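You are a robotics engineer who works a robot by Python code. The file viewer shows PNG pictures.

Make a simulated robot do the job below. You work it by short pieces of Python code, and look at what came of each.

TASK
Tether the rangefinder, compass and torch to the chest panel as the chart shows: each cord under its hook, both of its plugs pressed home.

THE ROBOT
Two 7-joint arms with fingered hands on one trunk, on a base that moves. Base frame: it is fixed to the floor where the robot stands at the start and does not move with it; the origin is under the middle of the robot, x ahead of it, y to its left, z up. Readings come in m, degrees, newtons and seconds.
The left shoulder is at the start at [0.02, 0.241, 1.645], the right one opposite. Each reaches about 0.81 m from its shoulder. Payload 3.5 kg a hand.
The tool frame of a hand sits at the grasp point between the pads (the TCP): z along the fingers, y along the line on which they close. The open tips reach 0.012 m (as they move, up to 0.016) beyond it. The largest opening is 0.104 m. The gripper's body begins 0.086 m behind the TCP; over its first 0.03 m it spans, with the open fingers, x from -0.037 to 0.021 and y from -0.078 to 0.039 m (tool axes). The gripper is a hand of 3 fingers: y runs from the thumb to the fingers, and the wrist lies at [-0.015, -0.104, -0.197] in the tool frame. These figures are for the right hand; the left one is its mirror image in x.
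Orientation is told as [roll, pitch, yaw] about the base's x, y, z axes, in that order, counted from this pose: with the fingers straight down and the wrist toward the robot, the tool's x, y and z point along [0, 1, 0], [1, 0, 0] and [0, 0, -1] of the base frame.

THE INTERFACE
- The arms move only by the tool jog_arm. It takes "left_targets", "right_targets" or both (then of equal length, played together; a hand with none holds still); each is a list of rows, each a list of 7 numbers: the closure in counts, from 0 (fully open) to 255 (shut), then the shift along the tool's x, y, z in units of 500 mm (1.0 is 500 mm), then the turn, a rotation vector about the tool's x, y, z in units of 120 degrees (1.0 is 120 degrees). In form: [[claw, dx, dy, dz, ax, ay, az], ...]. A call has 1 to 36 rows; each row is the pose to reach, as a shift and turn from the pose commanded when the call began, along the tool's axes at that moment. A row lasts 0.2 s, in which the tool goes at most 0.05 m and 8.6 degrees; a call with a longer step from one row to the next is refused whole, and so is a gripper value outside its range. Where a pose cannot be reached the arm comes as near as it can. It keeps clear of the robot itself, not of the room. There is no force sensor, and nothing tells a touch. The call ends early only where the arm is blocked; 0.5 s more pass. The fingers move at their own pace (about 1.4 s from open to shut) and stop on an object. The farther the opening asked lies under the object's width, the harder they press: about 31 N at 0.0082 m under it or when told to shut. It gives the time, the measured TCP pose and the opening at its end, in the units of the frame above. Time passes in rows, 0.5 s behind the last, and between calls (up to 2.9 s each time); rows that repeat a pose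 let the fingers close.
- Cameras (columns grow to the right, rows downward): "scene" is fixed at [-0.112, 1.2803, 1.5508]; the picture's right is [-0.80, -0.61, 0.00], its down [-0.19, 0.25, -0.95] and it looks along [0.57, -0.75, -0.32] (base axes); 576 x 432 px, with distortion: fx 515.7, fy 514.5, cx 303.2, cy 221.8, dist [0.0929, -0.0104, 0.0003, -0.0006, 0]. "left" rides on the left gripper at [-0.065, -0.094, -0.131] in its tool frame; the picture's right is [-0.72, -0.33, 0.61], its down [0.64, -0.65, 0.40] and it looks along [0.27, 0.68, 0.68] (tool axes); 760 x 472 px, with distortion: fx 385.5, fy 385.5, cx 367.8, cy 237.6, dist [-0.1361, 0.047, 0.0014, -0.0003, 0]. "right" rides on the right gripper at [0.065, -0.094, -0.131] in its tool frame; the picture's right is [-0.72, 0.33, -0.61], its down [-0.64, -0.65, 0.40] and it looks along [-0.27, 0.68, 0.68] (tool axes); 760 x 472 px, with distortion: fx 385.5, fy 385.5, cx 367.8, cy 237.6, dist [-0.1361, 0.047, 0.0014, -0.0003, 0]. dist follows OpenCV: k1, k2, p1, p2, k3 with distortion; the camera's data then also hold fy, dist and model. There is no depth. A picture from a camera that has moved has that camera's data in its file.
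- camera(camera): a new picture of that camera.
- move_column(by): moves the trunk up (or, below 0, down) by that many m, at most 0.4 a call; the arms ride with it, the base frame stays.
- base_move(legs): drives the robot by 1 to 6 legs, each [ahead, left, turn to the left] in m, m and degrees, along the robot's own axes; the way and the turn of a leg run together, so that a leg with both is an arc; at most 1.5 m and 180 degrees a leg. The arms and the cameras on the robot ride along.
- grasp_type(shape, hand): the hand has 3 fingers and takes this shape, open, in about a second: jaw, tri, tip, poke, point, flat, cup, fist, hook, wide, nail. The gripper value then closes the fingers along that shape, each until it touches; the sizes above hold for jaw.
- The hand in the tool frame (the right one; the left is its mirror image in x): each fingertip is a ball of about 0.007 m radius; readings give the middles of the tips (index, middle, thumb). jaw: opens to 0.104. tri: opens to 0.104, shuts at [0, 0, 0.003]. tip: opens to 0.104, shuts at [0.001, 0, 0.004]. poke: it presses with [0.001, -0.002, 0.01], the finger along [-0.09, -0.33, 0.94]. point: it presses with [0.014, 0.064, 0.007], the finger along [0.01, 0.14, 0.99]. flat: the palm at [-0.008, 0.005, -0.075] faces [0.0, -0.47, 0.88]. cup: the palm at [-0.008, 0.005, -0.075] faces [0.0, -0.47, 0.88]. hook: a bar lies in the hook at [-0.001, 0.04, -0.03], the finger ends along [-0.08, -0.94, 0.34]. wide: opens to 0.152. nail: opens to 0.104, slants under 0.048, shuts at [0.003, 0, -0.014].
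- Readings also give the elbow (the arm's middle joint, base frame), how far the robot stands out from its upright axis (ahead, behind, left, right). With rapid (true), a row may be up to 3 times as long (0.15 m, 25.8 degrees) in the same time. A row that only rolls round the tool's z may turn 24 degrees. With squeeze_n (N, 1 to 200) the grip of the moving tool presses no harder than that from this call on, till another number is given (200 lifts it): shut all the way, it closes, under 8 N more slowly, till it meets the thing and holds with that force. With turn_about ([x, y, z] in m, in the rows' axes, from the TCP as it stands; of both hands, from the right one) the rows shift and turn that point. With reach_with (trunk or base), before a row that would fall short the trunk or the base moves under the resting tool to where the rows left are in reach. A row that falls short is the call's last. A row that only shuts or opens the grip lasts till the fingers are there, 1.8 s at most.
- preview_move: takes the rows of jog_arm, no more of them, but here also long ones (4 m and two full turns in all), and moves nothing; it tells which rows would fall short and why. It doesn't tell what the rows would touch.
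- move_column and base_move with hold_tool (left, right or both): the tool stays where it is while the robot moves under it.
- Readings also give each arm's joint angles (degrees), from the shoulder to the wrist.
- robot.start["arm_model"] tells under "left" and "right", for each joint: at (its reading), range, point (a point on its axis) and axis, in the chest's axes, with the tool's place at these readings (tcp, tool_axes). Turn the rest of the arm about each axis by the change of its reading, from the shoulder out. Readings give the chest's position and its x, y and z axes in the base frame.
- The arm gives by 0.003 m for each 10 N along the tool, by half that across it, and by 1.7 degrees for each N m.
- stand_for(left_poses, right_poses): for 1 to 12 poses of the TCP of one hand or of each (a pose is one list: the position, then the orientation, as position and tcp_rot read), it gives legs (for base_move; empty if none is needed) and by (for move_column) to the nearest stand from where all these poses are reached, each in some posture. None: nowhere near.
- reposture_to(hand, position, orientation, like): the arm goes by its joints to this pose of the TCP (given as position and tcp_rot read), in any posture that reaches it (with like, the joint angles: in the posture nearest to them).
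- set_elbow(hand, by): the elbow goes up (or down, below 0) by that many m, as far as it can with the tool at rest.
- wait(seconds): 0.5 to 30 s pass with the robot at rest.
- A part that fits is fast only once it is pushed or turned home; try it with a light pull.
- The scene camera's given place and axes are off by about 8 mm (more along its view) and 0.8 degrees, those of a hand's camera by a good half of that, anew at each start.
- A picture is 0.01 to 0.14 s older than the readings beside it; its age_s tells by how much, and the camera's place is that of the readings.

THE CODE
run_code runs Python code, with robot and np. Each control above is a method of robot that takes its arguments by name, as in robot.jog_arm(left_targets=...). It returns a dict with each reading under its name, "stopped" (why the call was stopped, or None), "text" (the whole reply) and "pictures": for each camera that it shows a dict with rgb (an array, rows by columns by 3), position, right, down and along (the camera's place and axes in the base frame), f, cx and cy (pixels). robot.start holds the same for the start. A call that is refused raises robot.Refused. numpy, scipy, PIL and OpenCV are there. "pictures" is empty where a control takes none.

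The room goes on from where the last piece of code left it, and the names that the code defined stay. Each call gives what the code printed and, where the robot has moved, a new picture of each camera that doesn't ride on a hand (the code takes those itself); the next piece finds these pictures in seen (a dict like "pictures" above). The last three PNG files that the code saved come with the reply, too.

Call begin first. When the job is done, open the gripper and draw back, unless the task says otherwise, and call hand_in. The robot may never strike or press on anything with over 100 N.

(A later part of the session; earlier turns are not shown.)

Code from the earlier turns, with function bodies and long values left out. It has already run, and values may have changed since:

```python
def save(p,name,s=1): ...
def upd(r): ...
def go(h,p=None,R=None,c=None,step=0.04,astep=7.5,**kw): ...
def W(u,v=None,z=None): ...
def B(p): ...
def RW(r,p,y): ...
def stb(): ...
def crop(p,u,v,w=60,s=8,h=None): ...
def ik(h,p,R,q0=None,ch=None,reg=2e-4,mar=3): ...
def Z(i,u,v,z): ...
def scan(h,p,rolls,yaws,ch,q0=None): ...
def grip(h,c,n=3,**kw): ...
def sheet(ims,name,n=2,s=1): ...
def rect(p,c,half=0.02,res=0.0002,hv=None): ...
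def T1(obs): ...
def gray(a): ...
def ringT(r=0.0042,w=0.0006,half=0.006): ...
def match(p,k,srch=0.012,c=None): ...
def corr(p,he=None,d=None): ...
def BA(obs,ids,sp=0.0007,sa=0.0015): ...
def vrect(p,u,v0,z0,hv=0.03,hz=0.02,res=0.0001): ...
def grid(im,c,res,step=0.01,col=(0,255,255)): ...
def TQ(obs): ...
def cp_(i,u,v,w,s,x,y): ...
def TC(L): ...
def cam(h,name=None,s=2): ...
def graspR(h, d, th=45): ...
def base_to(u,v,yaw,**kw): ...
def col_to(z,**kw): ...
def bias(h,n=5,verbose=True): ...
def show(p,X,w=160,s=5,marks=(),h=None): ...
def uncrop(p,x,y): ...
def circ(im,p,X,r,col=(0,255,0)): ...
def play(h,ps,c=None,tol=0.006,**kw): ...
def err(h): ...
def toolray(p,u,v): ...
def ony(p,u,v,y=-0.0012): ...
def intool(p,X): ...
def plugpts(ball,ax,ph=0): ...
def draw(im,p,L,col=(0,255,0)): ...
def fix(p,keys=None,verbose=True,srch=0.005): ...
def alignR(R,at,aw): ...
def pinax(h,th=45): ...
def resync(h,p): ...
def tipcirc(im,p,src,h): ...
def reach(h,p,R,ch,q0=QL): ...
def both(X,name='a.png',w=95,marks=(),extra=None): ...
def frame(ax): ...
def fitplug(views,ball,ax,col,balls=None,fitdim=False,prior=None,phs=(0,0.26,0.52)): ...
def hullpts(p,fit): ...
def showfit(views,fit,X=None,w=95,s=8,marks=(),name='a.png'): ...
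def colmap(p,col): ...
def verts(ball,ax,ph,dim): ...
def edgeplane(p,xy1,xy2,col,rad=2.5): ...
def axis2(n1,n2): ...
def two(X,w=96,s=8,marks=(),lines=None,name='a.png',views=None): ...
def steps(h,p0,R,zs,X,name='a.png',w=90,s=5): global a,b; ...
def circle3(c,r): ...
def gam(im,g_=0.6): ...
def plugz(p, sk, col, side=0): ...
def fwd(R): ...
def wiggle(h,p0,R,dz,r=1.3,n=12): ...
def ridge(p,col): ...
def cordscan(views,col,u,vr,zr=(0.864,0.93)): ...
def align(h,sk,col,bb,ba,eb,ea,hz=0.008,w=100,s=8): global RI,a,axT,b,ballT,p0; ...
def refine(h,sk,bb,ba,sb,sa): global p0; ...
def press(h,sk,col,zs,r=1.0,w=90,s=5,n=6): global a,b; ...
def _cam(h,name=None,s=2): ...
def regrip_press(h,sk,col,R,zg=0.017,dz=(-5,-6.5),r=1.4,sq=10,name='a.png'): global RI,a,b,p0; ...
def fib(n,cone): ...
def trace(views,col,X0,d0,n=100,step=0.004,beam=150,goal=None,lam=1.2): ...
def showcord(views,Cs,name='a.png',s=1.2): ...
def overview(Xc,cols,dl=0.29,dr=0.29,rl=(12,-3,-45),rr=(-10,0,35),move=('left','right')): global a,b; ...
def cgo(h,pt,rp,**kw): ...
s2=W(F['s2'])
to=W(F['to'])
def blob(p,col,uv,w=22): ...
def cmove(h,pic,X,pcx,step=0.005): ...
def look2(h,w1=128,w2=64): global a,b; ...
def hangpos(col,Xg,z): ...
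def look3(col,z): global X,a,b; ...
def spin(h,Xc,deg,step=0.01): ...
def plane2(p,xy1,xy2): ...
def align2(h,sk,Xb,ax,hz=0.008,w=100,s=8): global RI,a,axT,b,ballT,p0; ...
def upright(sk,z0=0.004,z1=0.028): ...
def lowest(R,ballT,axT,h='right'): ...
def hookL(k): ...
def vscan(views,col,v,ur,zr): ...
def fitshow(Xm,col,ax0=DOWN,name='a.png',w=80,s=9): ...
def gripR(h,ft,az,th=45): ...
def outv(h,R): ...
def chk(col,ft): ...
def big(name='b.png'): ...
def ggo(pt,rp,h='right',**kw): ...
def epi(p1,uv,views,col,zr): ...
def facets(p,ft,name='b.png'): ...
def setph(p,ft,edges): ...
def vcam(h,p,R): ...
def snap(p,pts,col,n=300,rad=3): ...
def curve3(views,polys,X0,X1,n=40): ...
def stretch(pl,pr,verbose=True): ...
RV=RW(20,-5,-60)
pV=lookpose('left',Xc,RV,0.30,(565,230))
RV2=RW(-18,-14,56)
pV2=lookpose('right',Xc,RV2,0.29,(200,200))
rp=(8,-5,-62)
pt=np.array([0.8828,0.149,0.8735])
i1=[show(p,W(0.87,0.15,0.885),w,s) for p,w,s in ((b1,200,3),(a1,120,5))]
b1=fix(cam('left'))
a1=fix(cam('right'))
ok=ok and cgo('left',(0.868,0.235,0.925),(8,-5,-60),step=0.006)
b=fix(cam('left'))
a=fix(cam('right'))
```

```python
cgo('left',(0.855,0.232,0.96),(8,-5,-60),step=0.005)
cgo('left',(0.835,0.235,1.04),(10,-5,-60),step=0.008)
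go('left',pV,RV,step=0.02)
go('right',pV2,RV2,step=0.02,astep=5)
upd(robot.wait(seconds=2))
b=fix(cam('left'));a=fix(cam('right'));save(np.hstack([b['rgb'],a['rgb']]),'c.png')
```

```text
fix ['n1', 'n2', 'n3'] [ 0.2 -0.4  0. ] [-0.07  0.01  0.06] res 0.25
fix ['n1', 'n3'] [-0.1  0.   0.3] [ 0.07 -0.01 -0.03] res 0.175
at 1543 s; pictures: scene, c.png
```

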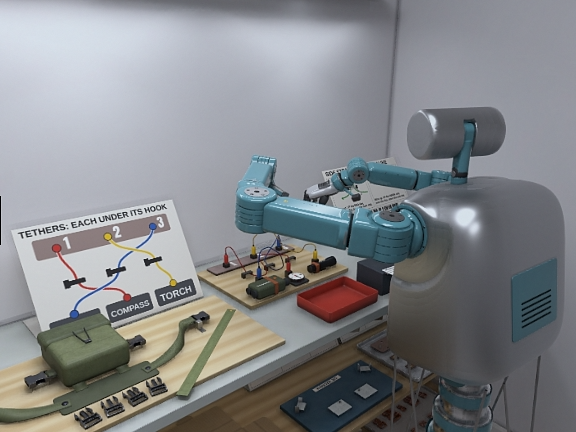

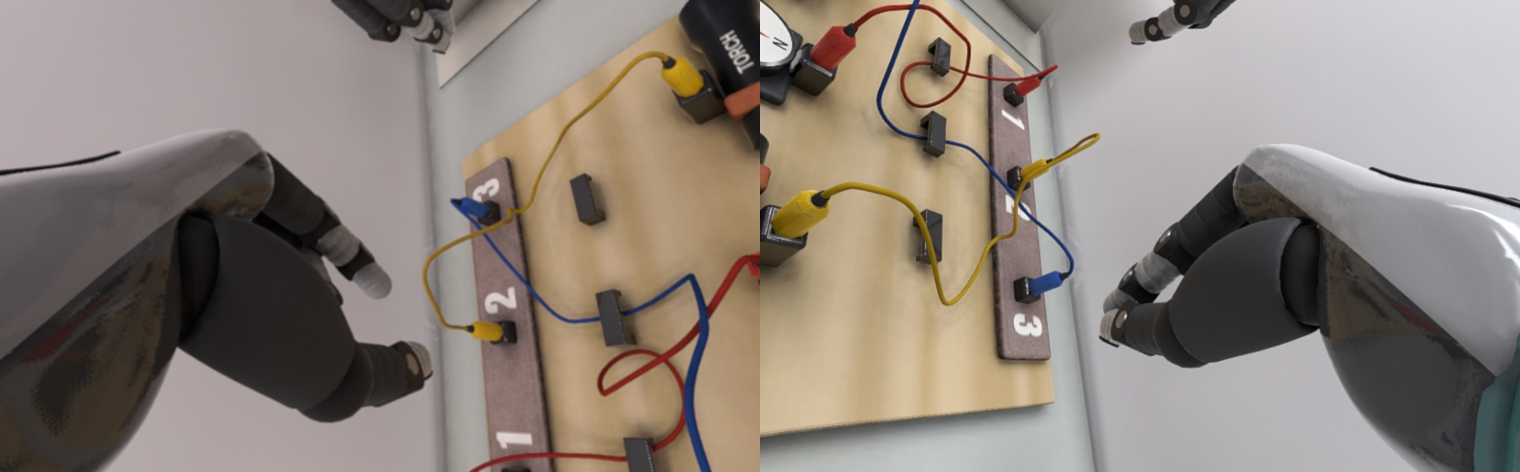

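```python
save(np.hstack([np.array(crop(b,545,195,290,3)[0]),np.array(crop(a,205,215,290,3)[0])]),'b.png')
PL=snap(b,[(664,58),(652,55),(635,62),(615,82),(592,105),(570,124),(555,148),(540,175),(530,198),(523,210),(513,210),(508,218),(490,229),(462,239),(440,251),(427,266),(425,282),(433,303),(444,322),(455,328),(466,328)],'yellow',rad=2)
PR=snap(a,[(66,194),(82,187),(100,186),(128,195),(153,208),(167,230),(174,260),(180,290),(187,303),(197,298),(213,275),(228,250),(238,239),(251,235),(256,225),(256,205),(265,185),(290,166),(320,150),(336,141),(337,135),(325,139),(310,151),(294,159)],'yellow',rad=1.5)
X,s_=curve3([b,a],[PL,PR],to+[0,0,0.039],s2+[0,0,0.039])
for x,s0 in zip(X,s_): print(round(s0,3),B(x).round(4))
ims=[draw(show(p,W(0.86,0.2,0.92),w,s),p,[X]) for p,w,s in ((b,300,2),(a,300,2))];save(np.hstack(ims),'a.png')
```

```text
0.0 [0.7593 0.1648 0.9387]
0.01 [0.766  0.166  0.9457]
0.019 [0.7754 0.1676 0.9452]
0.029 [0.7845 0.1693 0.9426]
0.038 [0.7935 0.1699 0.9394]
0.048 [0.8016 0.168  0.9346]
0.058 [0.809  0.165  0.9292]
0.067 [0.8156 0.1612 0.9234]
0.077 [0.822  0.1573 0.9173]
0.087 [0.8282 0.1534 0.911 ]
0.096 [0.8345 0.15   0.9046]
0.106 [0.841  0.1474 0.898 ]
0.115 [0.8479 0.1458 0.8915]
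0.125 [0.8557 0.1465 0.886 ]
0.134 [0.8635 0.1516 0.8845]
0.144 [0.8693 0.159  0.8863]
0.154 [0.8735 0.1672 0.8892]
0.163 [0.8767 0.1757 0.8922]
0.173 [0.8794 0.1845 0.8951]
0.182 [0.8827 0.1926 0.899 ]
0.192 [0.8873 0.1965 0.9065]
0.202 [0.8894 0.2023 0.9141]
0.212 [0.8849 0.2075 0.921 ]
0.221 [0.8796 0.2121 0.9278]
0.231 [0.8758 0.2171 0.9352]
0.241 [0.876  0.2224 0.9434]
0.251 [0.8786 0.2267 0.9517]
0.26 [0.882  0.2308 0.9599]
0.27 [0.886  0.2347 0.9679]
0.28 [0.8912 0.2388 0.9751]
0.29 [0.8976 0.2432 0.981 ]
0.299 [0.9033 0.2495 0.9857]
0.309 [0.9088 0.2573 0.9847]
0.319 [0.9134 0.2641 0.9795]
0.328 [0.9177 0.269  0.9722]
0.338 [0.9224 0.273  0.9647]
0.348 [0.9275 0.2765 0.9571]
0.358 [0.9327 0.2792 0.9493]
0.367 [0.9363 0.2811 0.9405]
0.377 [0.9372 0.2817 0.9309]
at 1543 s; pictures: b.png, a.png
```

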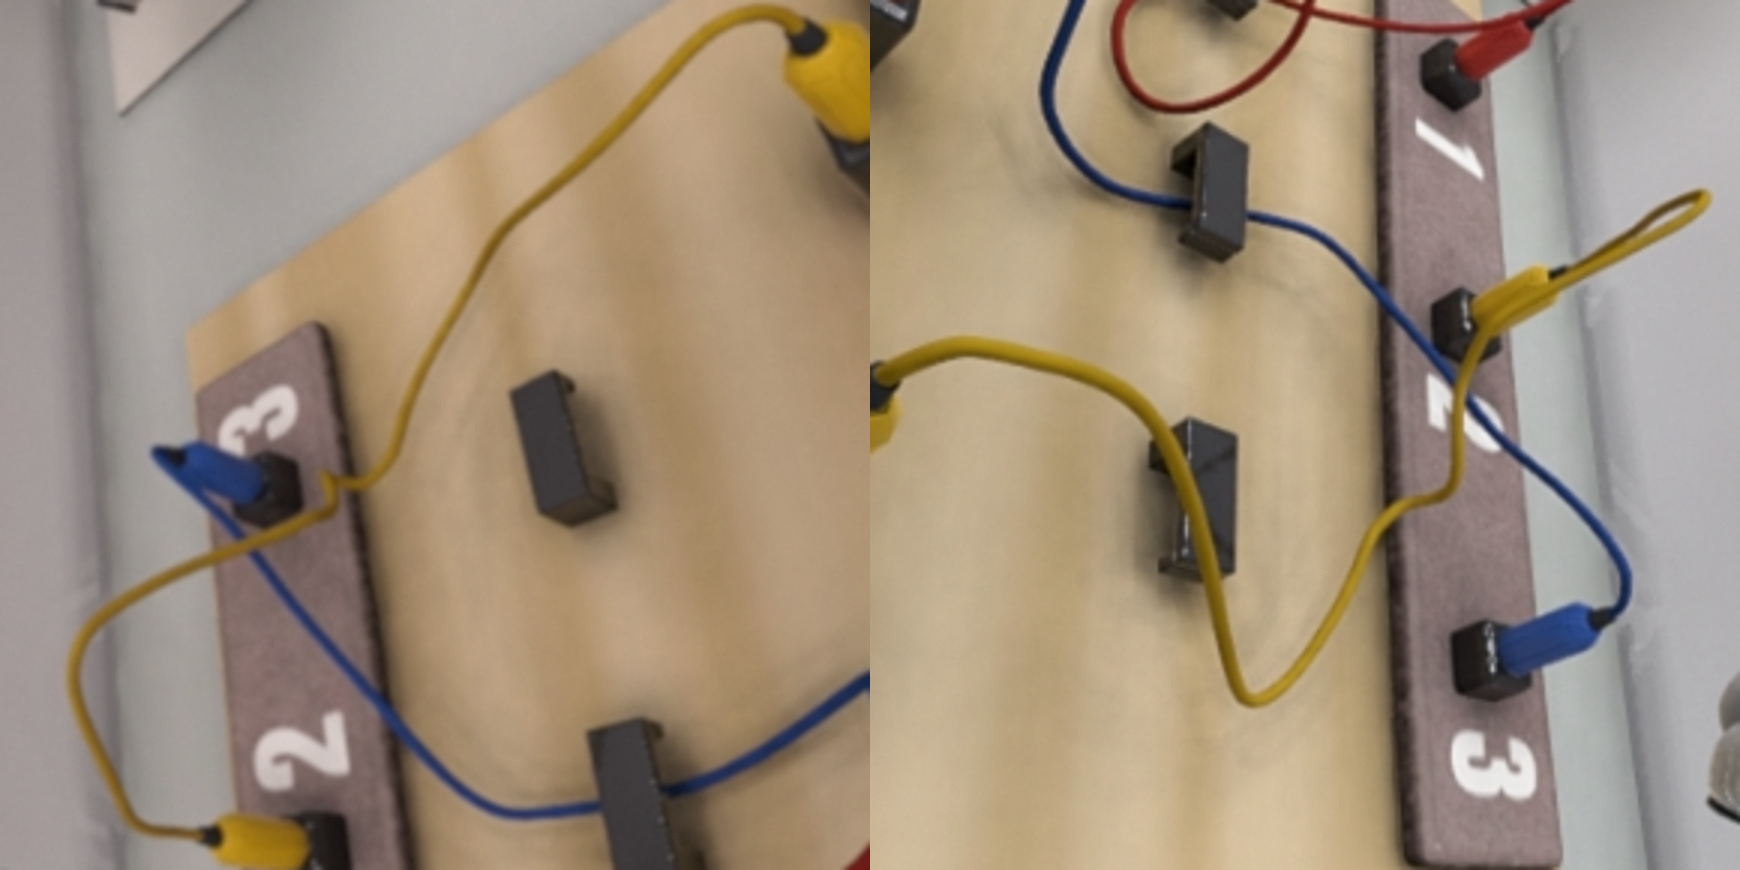

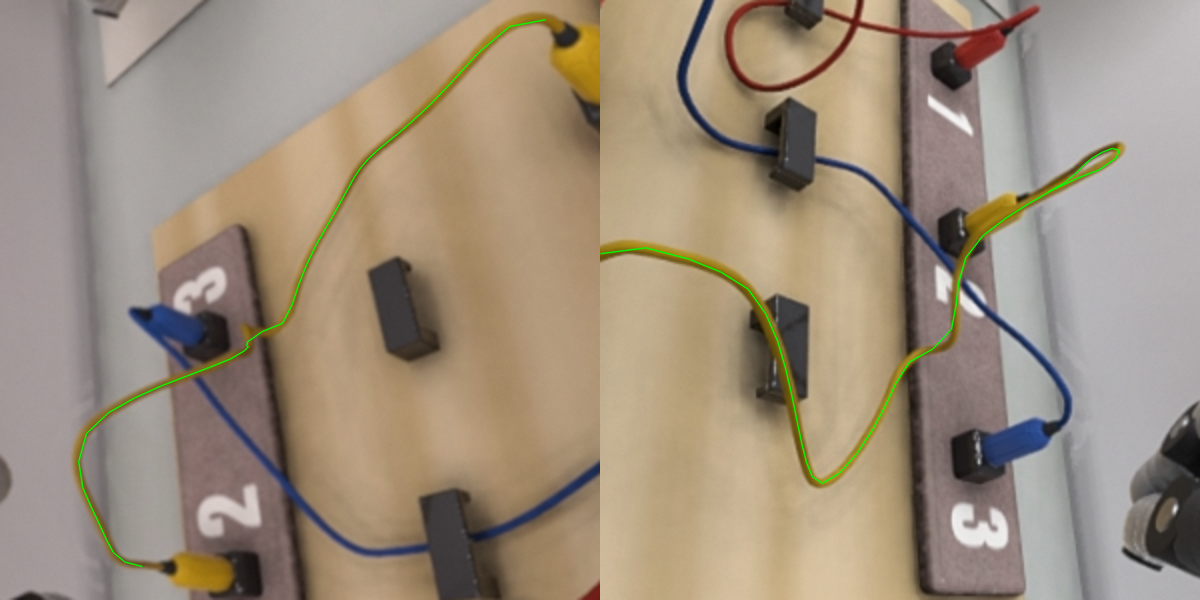

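```python
go('right',W(0.815,0.02,1.0),RW(-22,-20,62),step=0.02)
pt=B(X[14]);rp=(3,-5,-48);print(pt)
grip('left',212,2)
cgo('left',pt+[-0.01,0.0,0.15],rp,step=0.02);cgo('left',pt+[0,0,0.07],rp,step=0.01);cgo('left',pt+[0,0,0.015],rp,step=0.006)
b=fix(cam('left'));a=fix(cam('right'))
ims=[tipcirc(draw(show(p,W(*pt)+[0,0,0.005],w,s,[W(*pt)]),p,[X]),p,b,'left') for p,w,s in ((b,150,5),(a,125,6))];save(np.hstack(ims),'a.png')
```

```text
[0.8635 0.1516 0.8845]
left gap 0.0198 [[-0.001, 0.0133, 0.003], [0.0089, -0.0049, -0.047], [0.0004, -0.015, 0.0025]]
nofix []
fix ['n1', 'n3'] [0.3 0.1 0.1] [ 0.06 -0.02 -0.08] res 0.275
at 1556 s; pictures: scene, a.png
```

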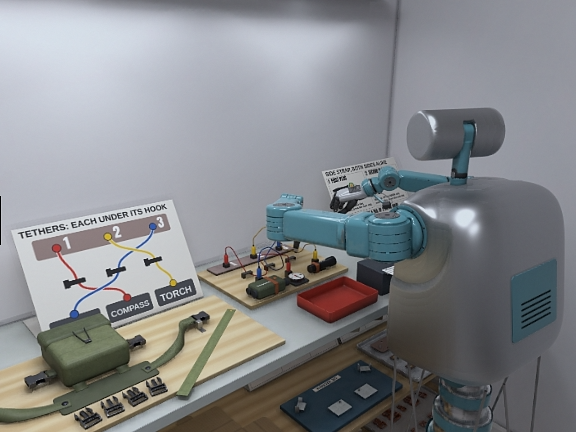

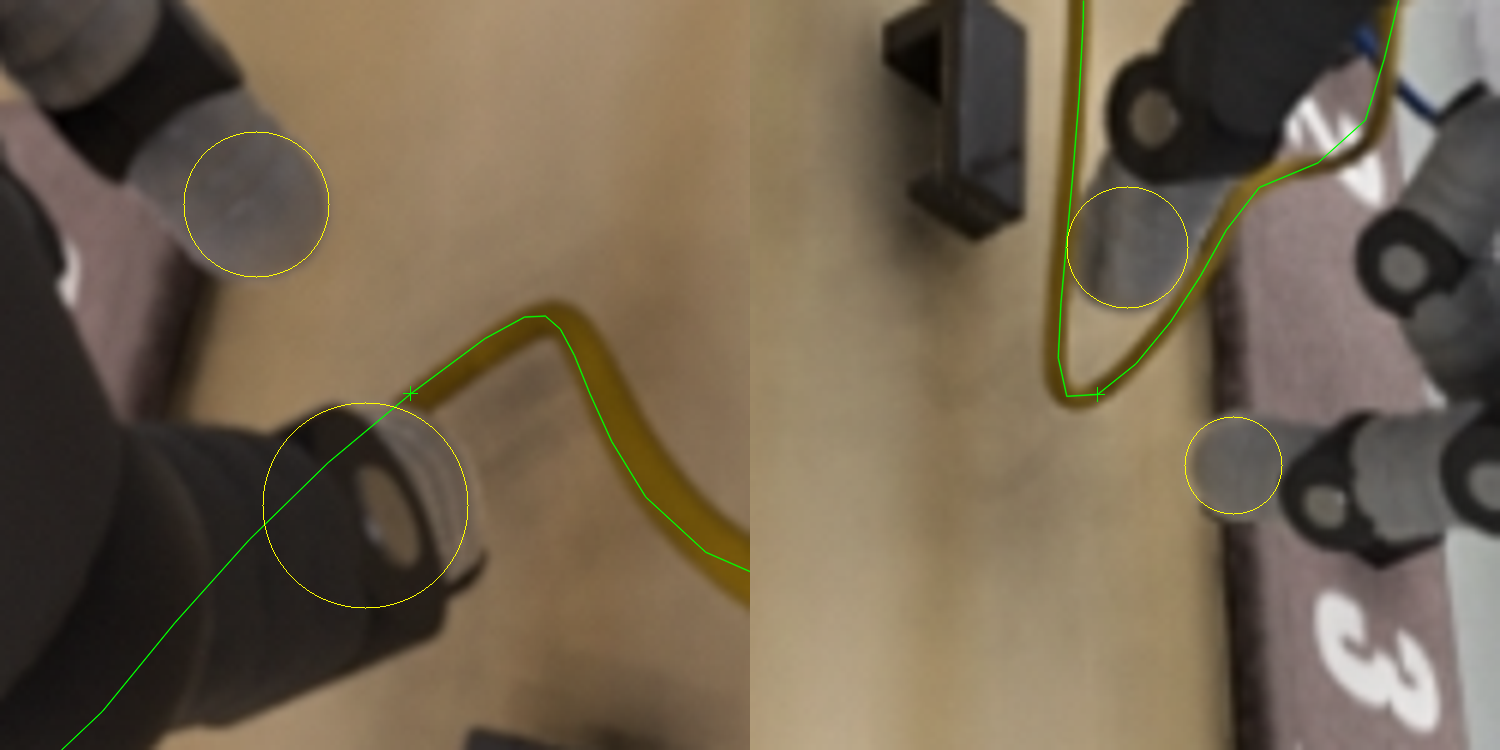

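```python
cgo('left',pt+[0,0.001,-0.002],rp,step=0.004)
grip('left',255,6,squeeze_n=8)
ok=cgo('left',(0.85,0.17,0.93),rp,step=0.005)
b1=fix(cam('left'));a1=fix(cam('right'))
ok=ok and cgo('left',(0.82,0.235,0.975),(3,-5,-48),step=0.006)
ok=ok and cgo('left',(0.785,0.27,0.995),(3,-5,-48),step=0.005)
b=fix(cam('left'));a=fix(cam('right'));save(np.vstack([np.hstack([b1['rgb'],a1['rgb']]),np.hstack([b['rgb'],a['rgb']])]),'c.png')
```

```text
left gap 0.0002 [[-0.0024, 0.004, 0.0039], [0.009, -0.0038, -0.0578], [0.0004, -0.0063, 0.0025]]
nofix []
fix ['n1', 'n3'] [0.4 0.  0.1] [ 0.06 -0.02 -0.09] res 0.275
fix ['n3', 'cc'] [ 0.2 -0.7  0.1] [-0.02 -0.    0.02] res 0.025
fix ['n1', 'n2', 'n3'] [0.2 0.  0.3] [ 0.05 -0.02 -0.04] res 0.15
at 1572 s; pictures: scene, c.png
```

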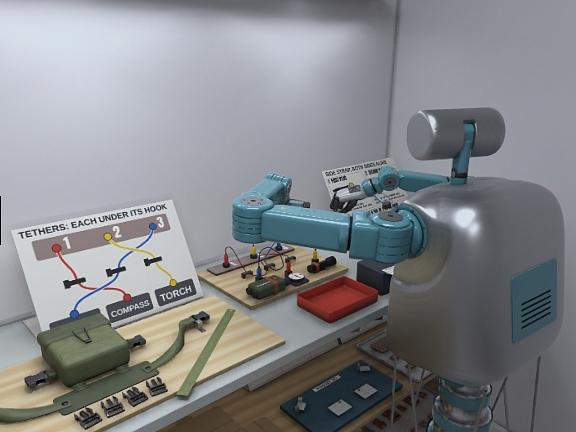

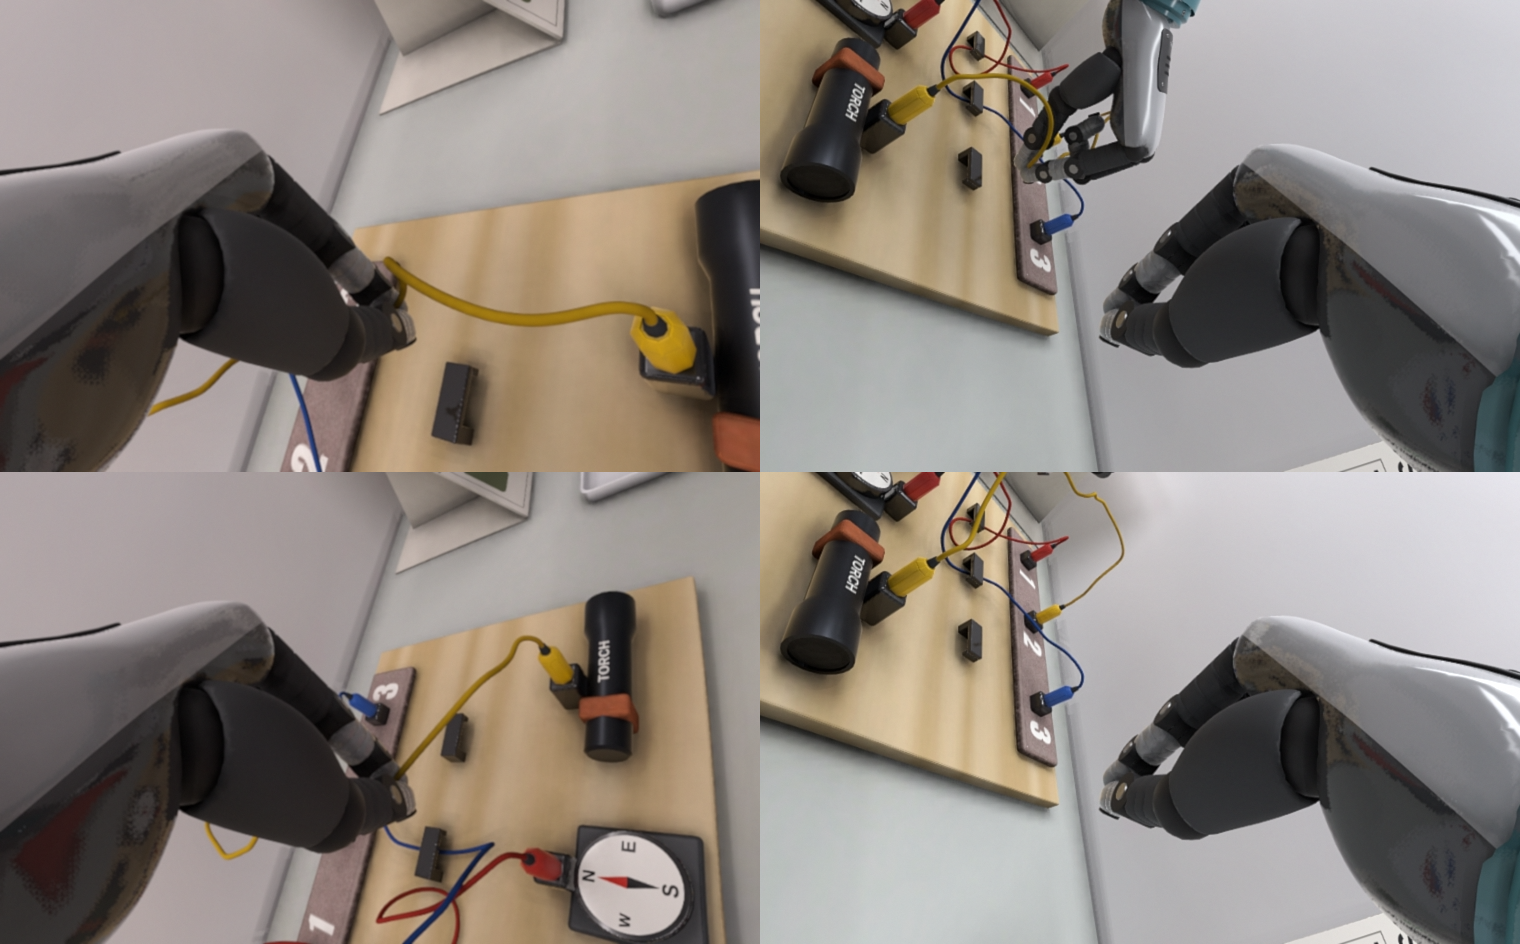

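```python
ok=cgo('left',(0.742,0.277,0.99),(3,-5,-52),step=0.005)
upd(robot.wait(seconds=5));b1=fix(cam('left'));a1=fix(cam('right'))
ok=ok and cgo('left',(0.80,0.25,0.975),(3,-5,-55),step=0.006)
ok=ok and cgo('left',(0.835,0.215,0.93),(3,-5,-58),step=0.006)
grip('left',232,4);grip('left',185,3);upd(robot.wait(seconds=1))
b=fix(cam('left'));a=fix(cam('right'));save(np.vstack([np.hstack([b1['rgb'],a1['rgb']]),np.hstack([b['rgb'],a['rgb']])]),'c.png')
```

```text
fix ['n1', 'cc'] [-0.6 -0.8 -0.4] [-0.02  0.03 -0.  ] res 0.05
fix ['n1', 'n2', 'n3'] [ 0.1 -0.2  0.3] [ 0.04 -0.02 -0.02] res 0.15
left gap 0.0091 [[-0.0005, 0.012, 0.0042], [0.0096, -0.004, -0.0467], [0.0001, -0.0129, 0.0029]]
left gap 0.0272 [[0.0001, 0.0212, 0.0035], [0.0096, -0.004, -0.0467], [0.0, -0.0225, 0.0029]]
nofix []
fix ['n2', 'n3'] [0.3 0.  0.3] [ 0.02 -0.02 -0.02] res 0.1
at 1592 s; pictures: scene, c.png
```

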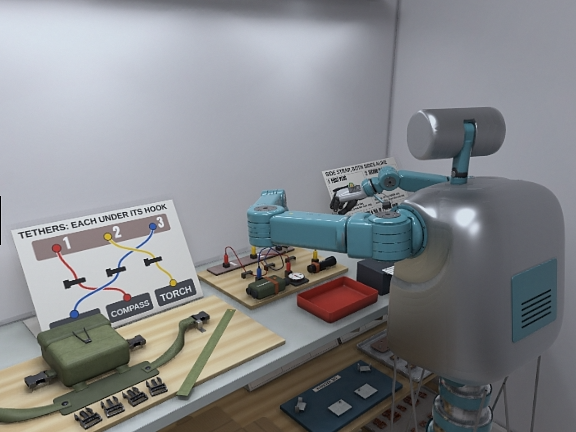

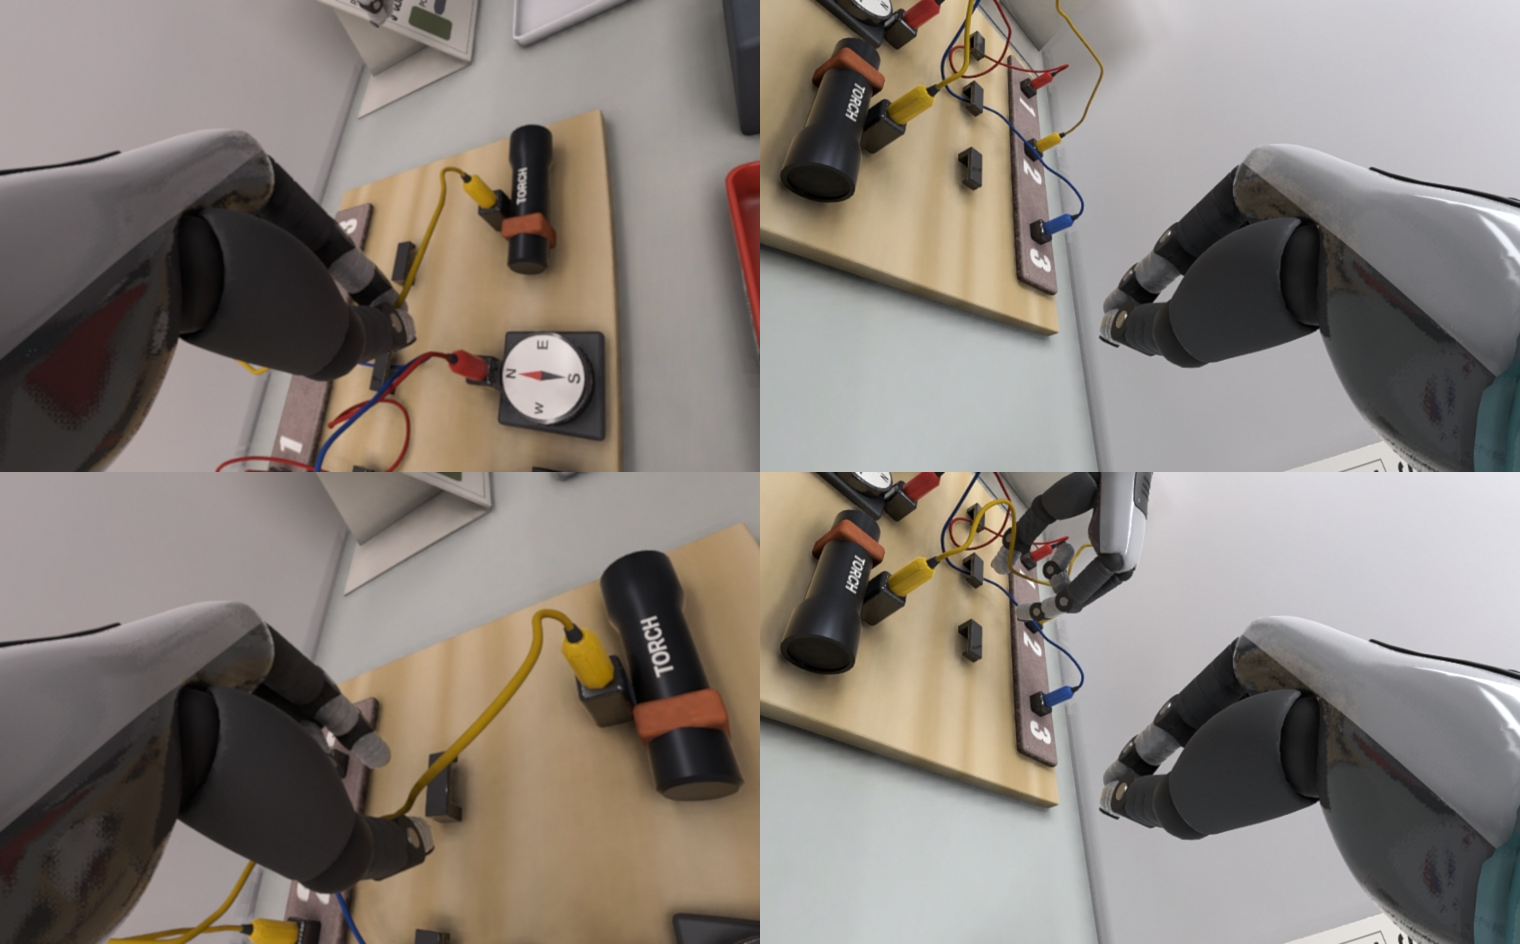

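```python
cgo('left',(0.832,0.24,0.955),(3,-5,-58),step=0.005)
cgo('left',(0.83,0.255,1.06),(8,-5,-58),step=0.006)
go('left',pV+[0,0,0.03],RV,step=0.02)
go('right',pV2+W(-0.01,0,0.04),RV2,step=0.02,astep=5)
upd(robot.wait(seconds=2))
b=fix(cam('left'));a=fix(cam('right'));save(np.hstack([b['rgb'],a['rgb']]),'c.png')
```

```text
fix ['n1', 'n2', 'n3'] [ 0.3 -0.3 -0.6] [-0.02 -0.    0.04] res 0.175
fix ['n1', 'n3'] [-0.   0.7  0. ] [ 0.01 -0.    0.01] res 0.075
at 1606 s; pictures: scene, c.png
```

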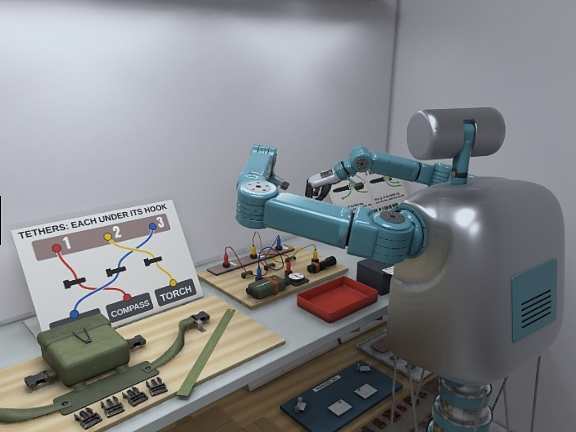

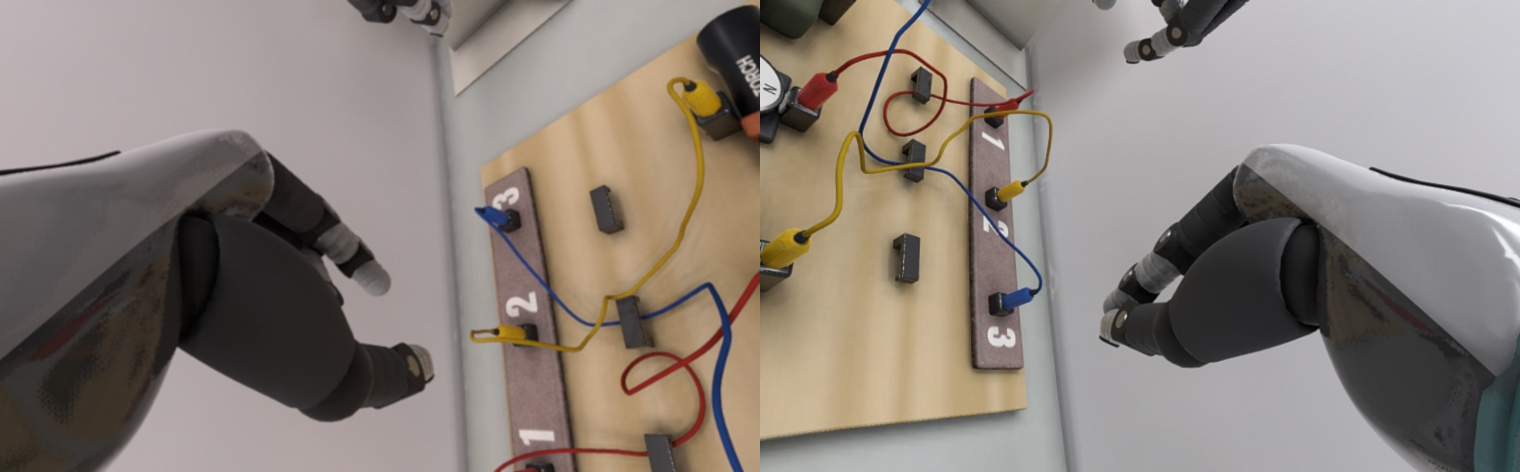

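```python
save(np.hstack([np.array(crop(b,590,215,290,3)[0]),np.array(crop(a,165,170,290,3)[0])]),'b.png')
PL=snap(b,[(686,84),(678,80),(671,85),(676,97),(690,115),(699,145),(700,180),(691,210),(680,240),(660,265),(638,288),(620,297),(608,299),(604,312),(595,333),(580,348),(555,348),(530,343),(500,339),(478,339),(472,335),(478,331),(492,331)],'yellow',rad=1.5)
PR=snap(a,[(47,234),(62,225),(77,211),(80,190),(81,165),(88,143),(97,133),(102,143),(103,165),(110,171),(135,169),(160,166),(176,162),(186,145),(203,127),(215,116),(245,113),(275,113),(288,117),(291,135),(287,160),(279,175),(267,183)],'yellow',rad=1.5)
X,s_=curve3([b,a],[PL,PR],to+[0,0,0.039],s2+[0,0,0.039])
for x,s0 in zip(X,s_): print(round(s0,3),B(x).round(4))
ims=[draw(show(p,W(0.84,0.24,0.93),w,s),p,[X]) for p,w,s in ((b,300,2),(a,300,2))];save(np.hstack(ims),'a.png')
```

```text
0.0 [0.7584 0.1649 0.9385]
0.01 [0.7625 0.1692 0.9462]
0.019 [0.7633 0.1783 0.9495]
0.029 [0.7614 0.1879 0.9503]
0.039 [0.7604 0.1976 0.95  ]
0.049 [0.7612 0.2072 0.9485]
0.059 [0.7633 0.2164 0.9458]
0.068 [0.7664 0.2248 0.9419]
0.078 [0.7709 0.2319 0.9369]
0.088 [0.7764 0.235  0.9295]
0.098 [0.7815 0.2365 0.9213]
0.107 [0.7863 0.2376 0.9128]
0.117 [0.7911 0.239  0.9043]
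0.127 [0.7966 0.2416 0.8967]
0.137 [0.8035 0.2454 0.8909]
0.147 [0.8116 0.2505 0.8893]
0.156 [0.8195 0.2563 0.8896]
0.166 [0.8275 0.262  0.8903]
0.176 [0.8358 0.2667 0.8921]
0.186 [0.8436 0.2692 0.8974]
0.195 [0.8491 0.2738 0.9041]
0.205 [0.8497 0.2817 0.9098]
0.215 [0.8513 0.2895 0.9155]
0.225 [0.8544 0.2964 0.9216]
0.235 [0.8569 0.3022 0.9292]
0.244 [0.8594 0.3051 0.9381]
0.254 [0.863  0.3041 0.9471]
0.264 [0.8669 0.3026 0.956 ]
0.274 [0.871  0.301  0.9648]
0.283 [0.8755 0.2991 0.9732]
0.293 [0.8819 0.2982 0.9805]
0.303 [0.8906 0.2984 0.9849]
0.312 [0.8997 0.296  0.9827]
0.322 [0.907  0.2935 0.9768]
0.332 [0.9137 0.2914 0.97  ]
0.342 [0.9202 0.2896 0.9629]
0.352 [0.9264 0.2875 0.9557]
0.361 [0.9315 0.2852 0.9477]
0.371 [0.934  0.2831 0.9385]
0.381 [0.9349 0.2815 0.9289]
at 1606 s; pictures: b.png, a.png
```

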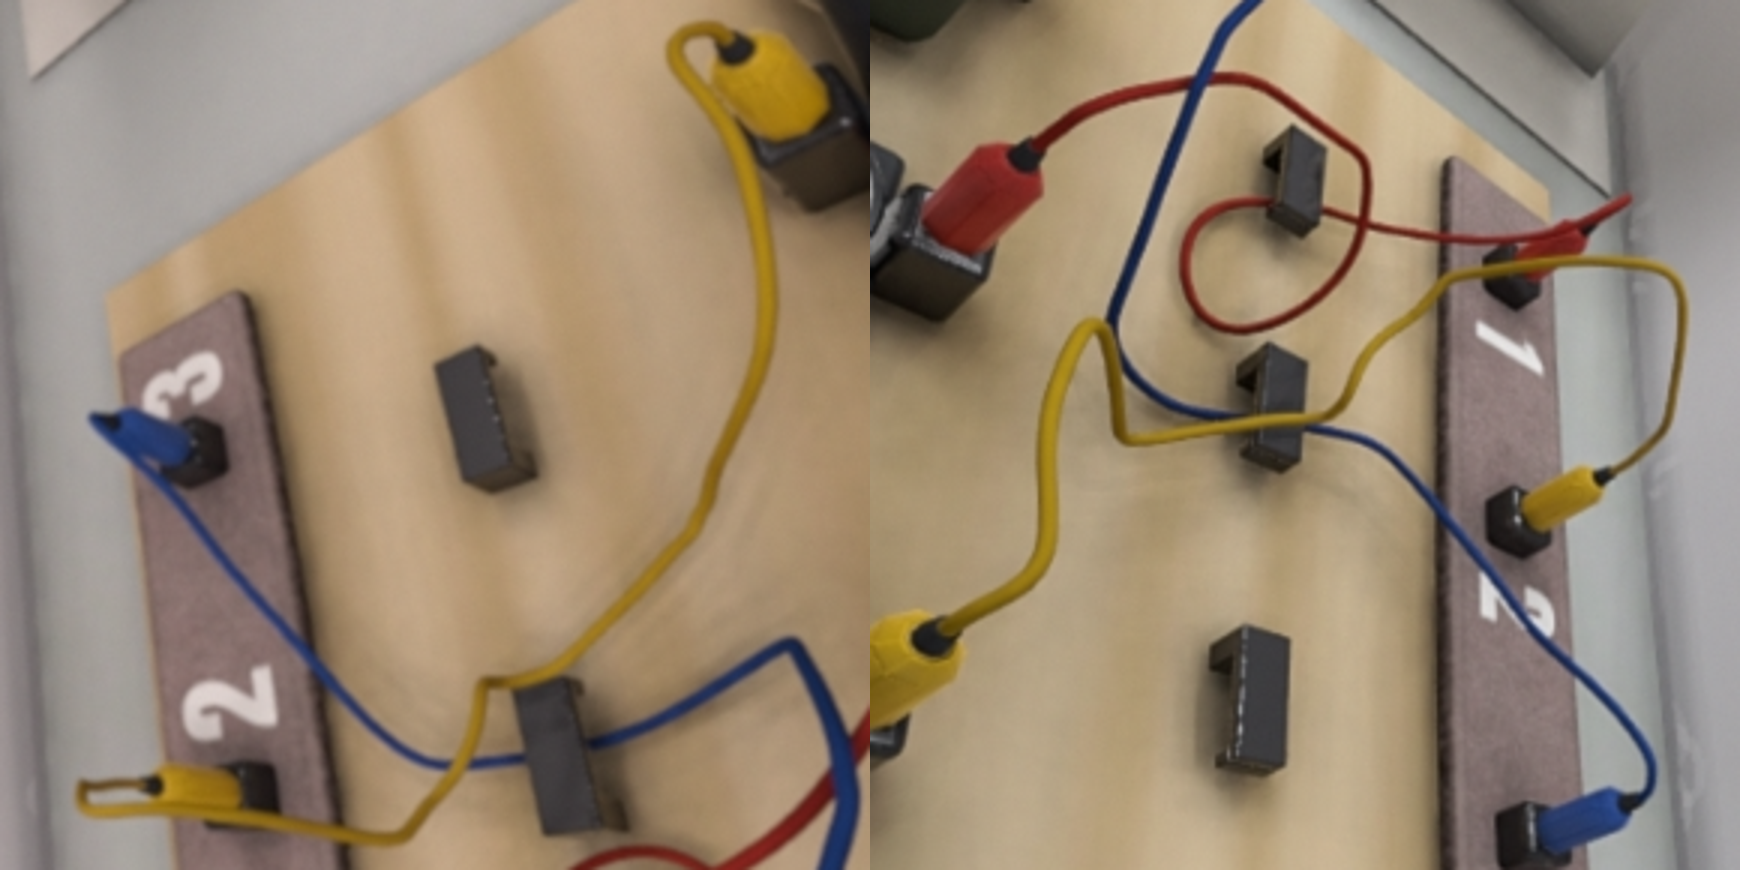

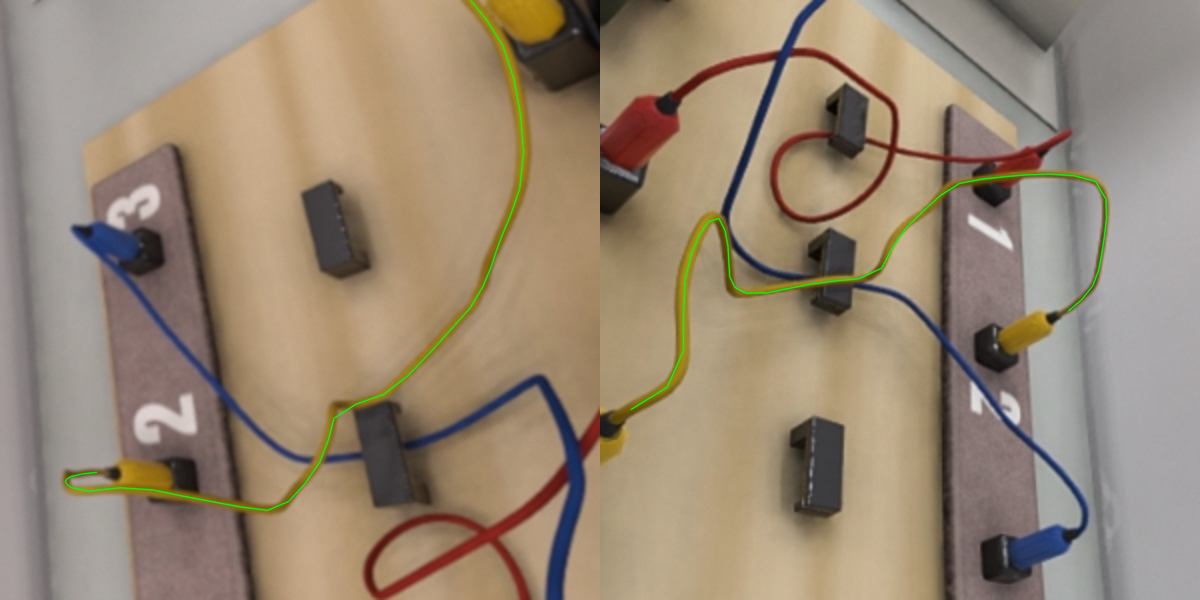

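```python
go('right',W(0.815,0.02,1.0),RW(-22,-20,62),step=0.02)
pt=B(X[18]*0.5+X[19]*0.5);print(pt)
for rp in [(5,8,-60),(8,4,-58)]:
    q,e,ea,pts=ik('left',W(*pt),RW(*rp));print(rp,q.round(0),round(e,4),round(ea,1))
rp=(6,5,-60)
grip('left',212,2)
cgo('left',pt+[-0.015,-0.015,0.15],rp,step=0.02);cgo('left',pt+[-0.008,-0.008,0.07],rp,step=0.01);cgo('left',pt+[0,0,0.018],rp,step=0.006)
b=fix(cam('left'));a=fix(cam('right'));save(np.hstack([b['rgb'],a['rgb']]),'c.png')
ims=[tipcirc(draw(show(p,W(*pt)+[0,0,0.005],w,s,[W(*pt)]),p,[X]),p,b,'left') for p,w,s in ((b,150,5),(a,125,6))];save(np.hstack(ims),'a.png')
```

```text
[0.8397 0.268  0.8948]
(5, 8, -60) [ 94.  28. -93.  66.  94. -55. -22.] 0.0 0.0
(8, 4, -58) [ 95.  32. -95.  74.  89. -48. -16.] 0.0 0.0
left gap 0.0174 [[-0.0011, 0.0161, 0.004], [0.0096, -0.004, -0.0467], [0.0002, -0.0156, 0.0024]]
nofix []
fix ['n2', 'n3'] [0.7 0.5 0.9] [ 0.02 -0.04 -0.02] res 0.2
at 1618 s; pictures: scene, c.png, a.png
```

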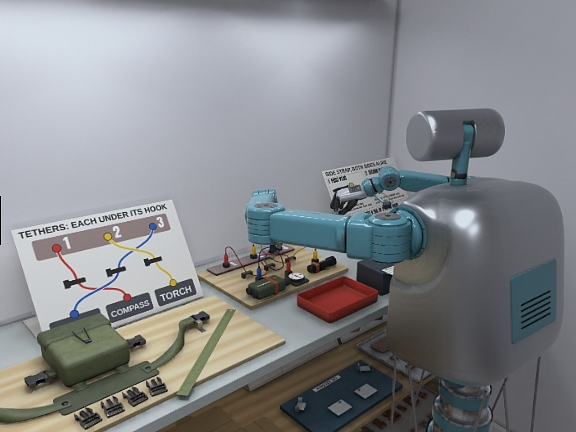

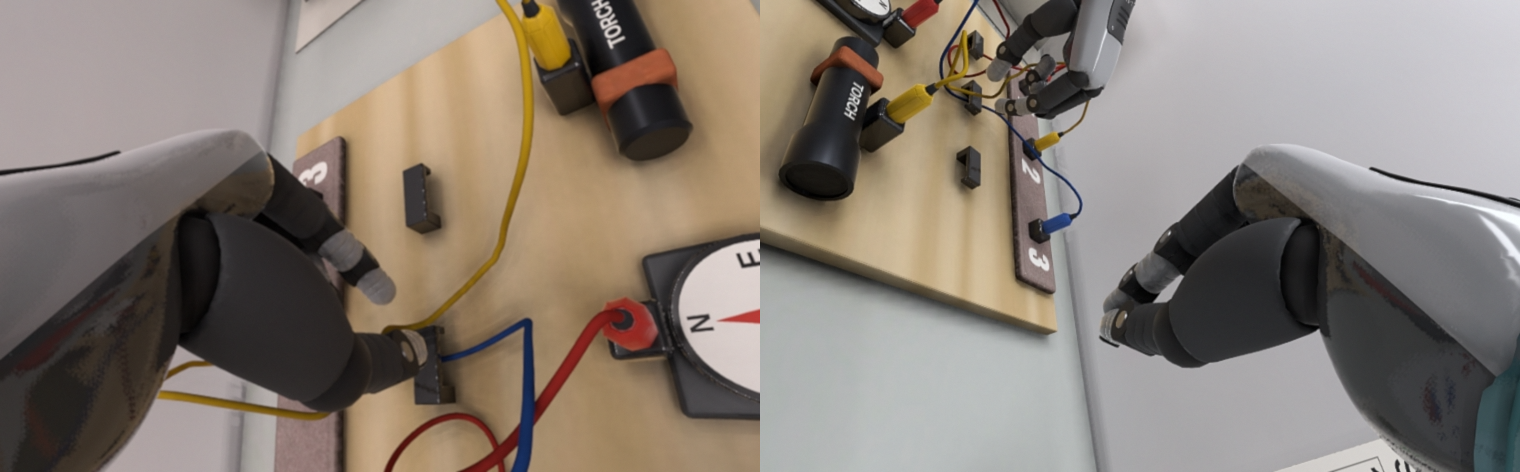

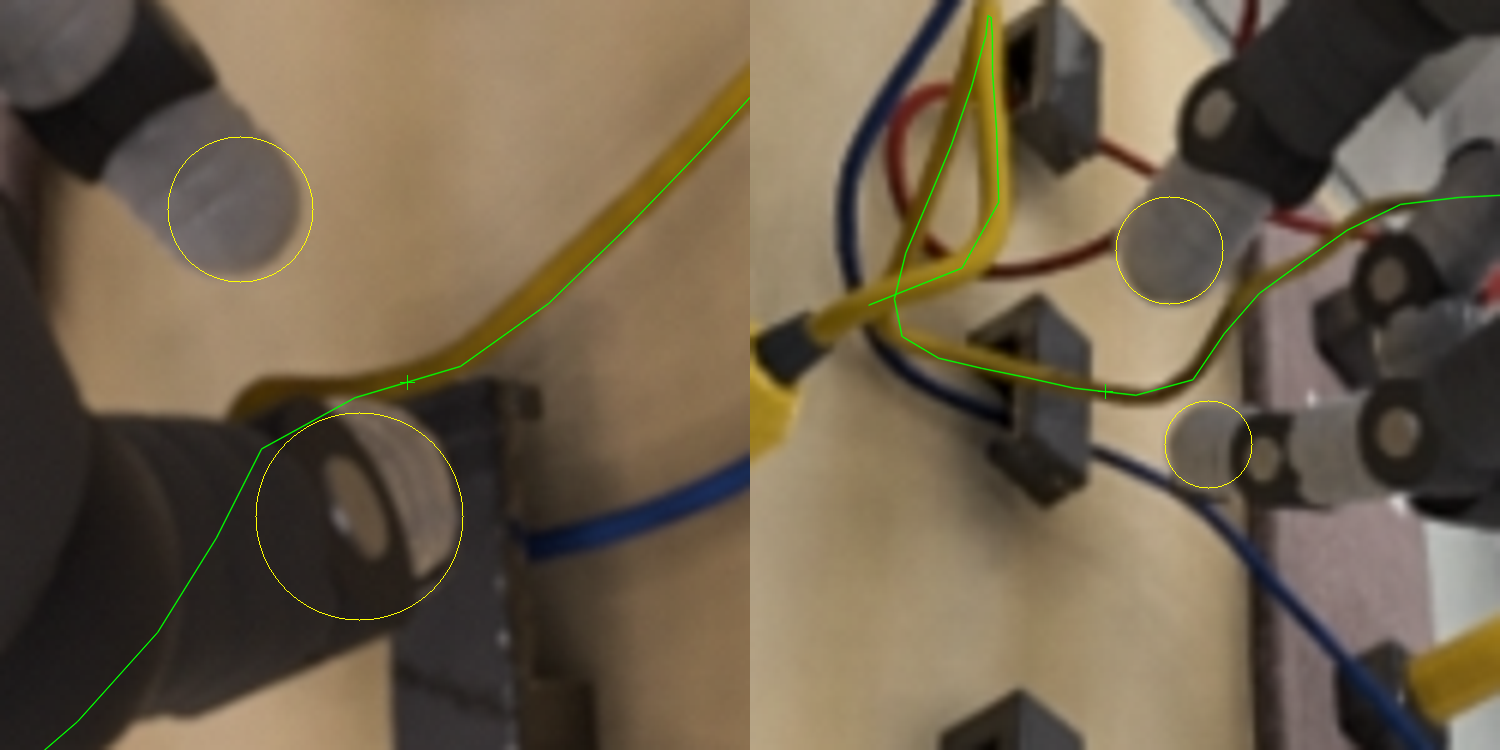

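```python
cgo('left',pt+[-0.001,-0.001,-0.0015],rp,step=0.004)
grip('left',255,6,squeeze_n=8)
ok=cgo('left',(0.845,0.255,0.912),(6,2,-60),step=0.004)
b1=fix(cam('left'));a1=fix(cam('right'))
ok=ok and cgo('left',(0.872,0.20,0.912),(6,-3,-58),step=0.005)
ok=ok and cgo('left',(0.88,0.165,0.905),(8,-4,-56),step=0.005)
b=fix(cam('left'));a=fix(cam('right'));save(np.vstack([np.hstack([b1['rgb'],a1['rgb']]),np.hstack([b['rgb'],a['rgb']])]),'c.png')
```

```text
left gap 0.0002 [[-0.0023, 0.0021, 0.0042], [0.0091, -0.0036, -0.0559], [0.0001, -0.0051, 0.0026]]
nofix []
fix ['n2', 'n3'] [0.6 0.4 1. ] [ 0.02 -0.04 -0.02] res 0.15
nofix []
fix ['n1', 'n3'] [0.9 0.8 0.7] [ 0.02 -0.04 -0.07] res 0.2
at 1632 s; pictures: scene, c.png
```

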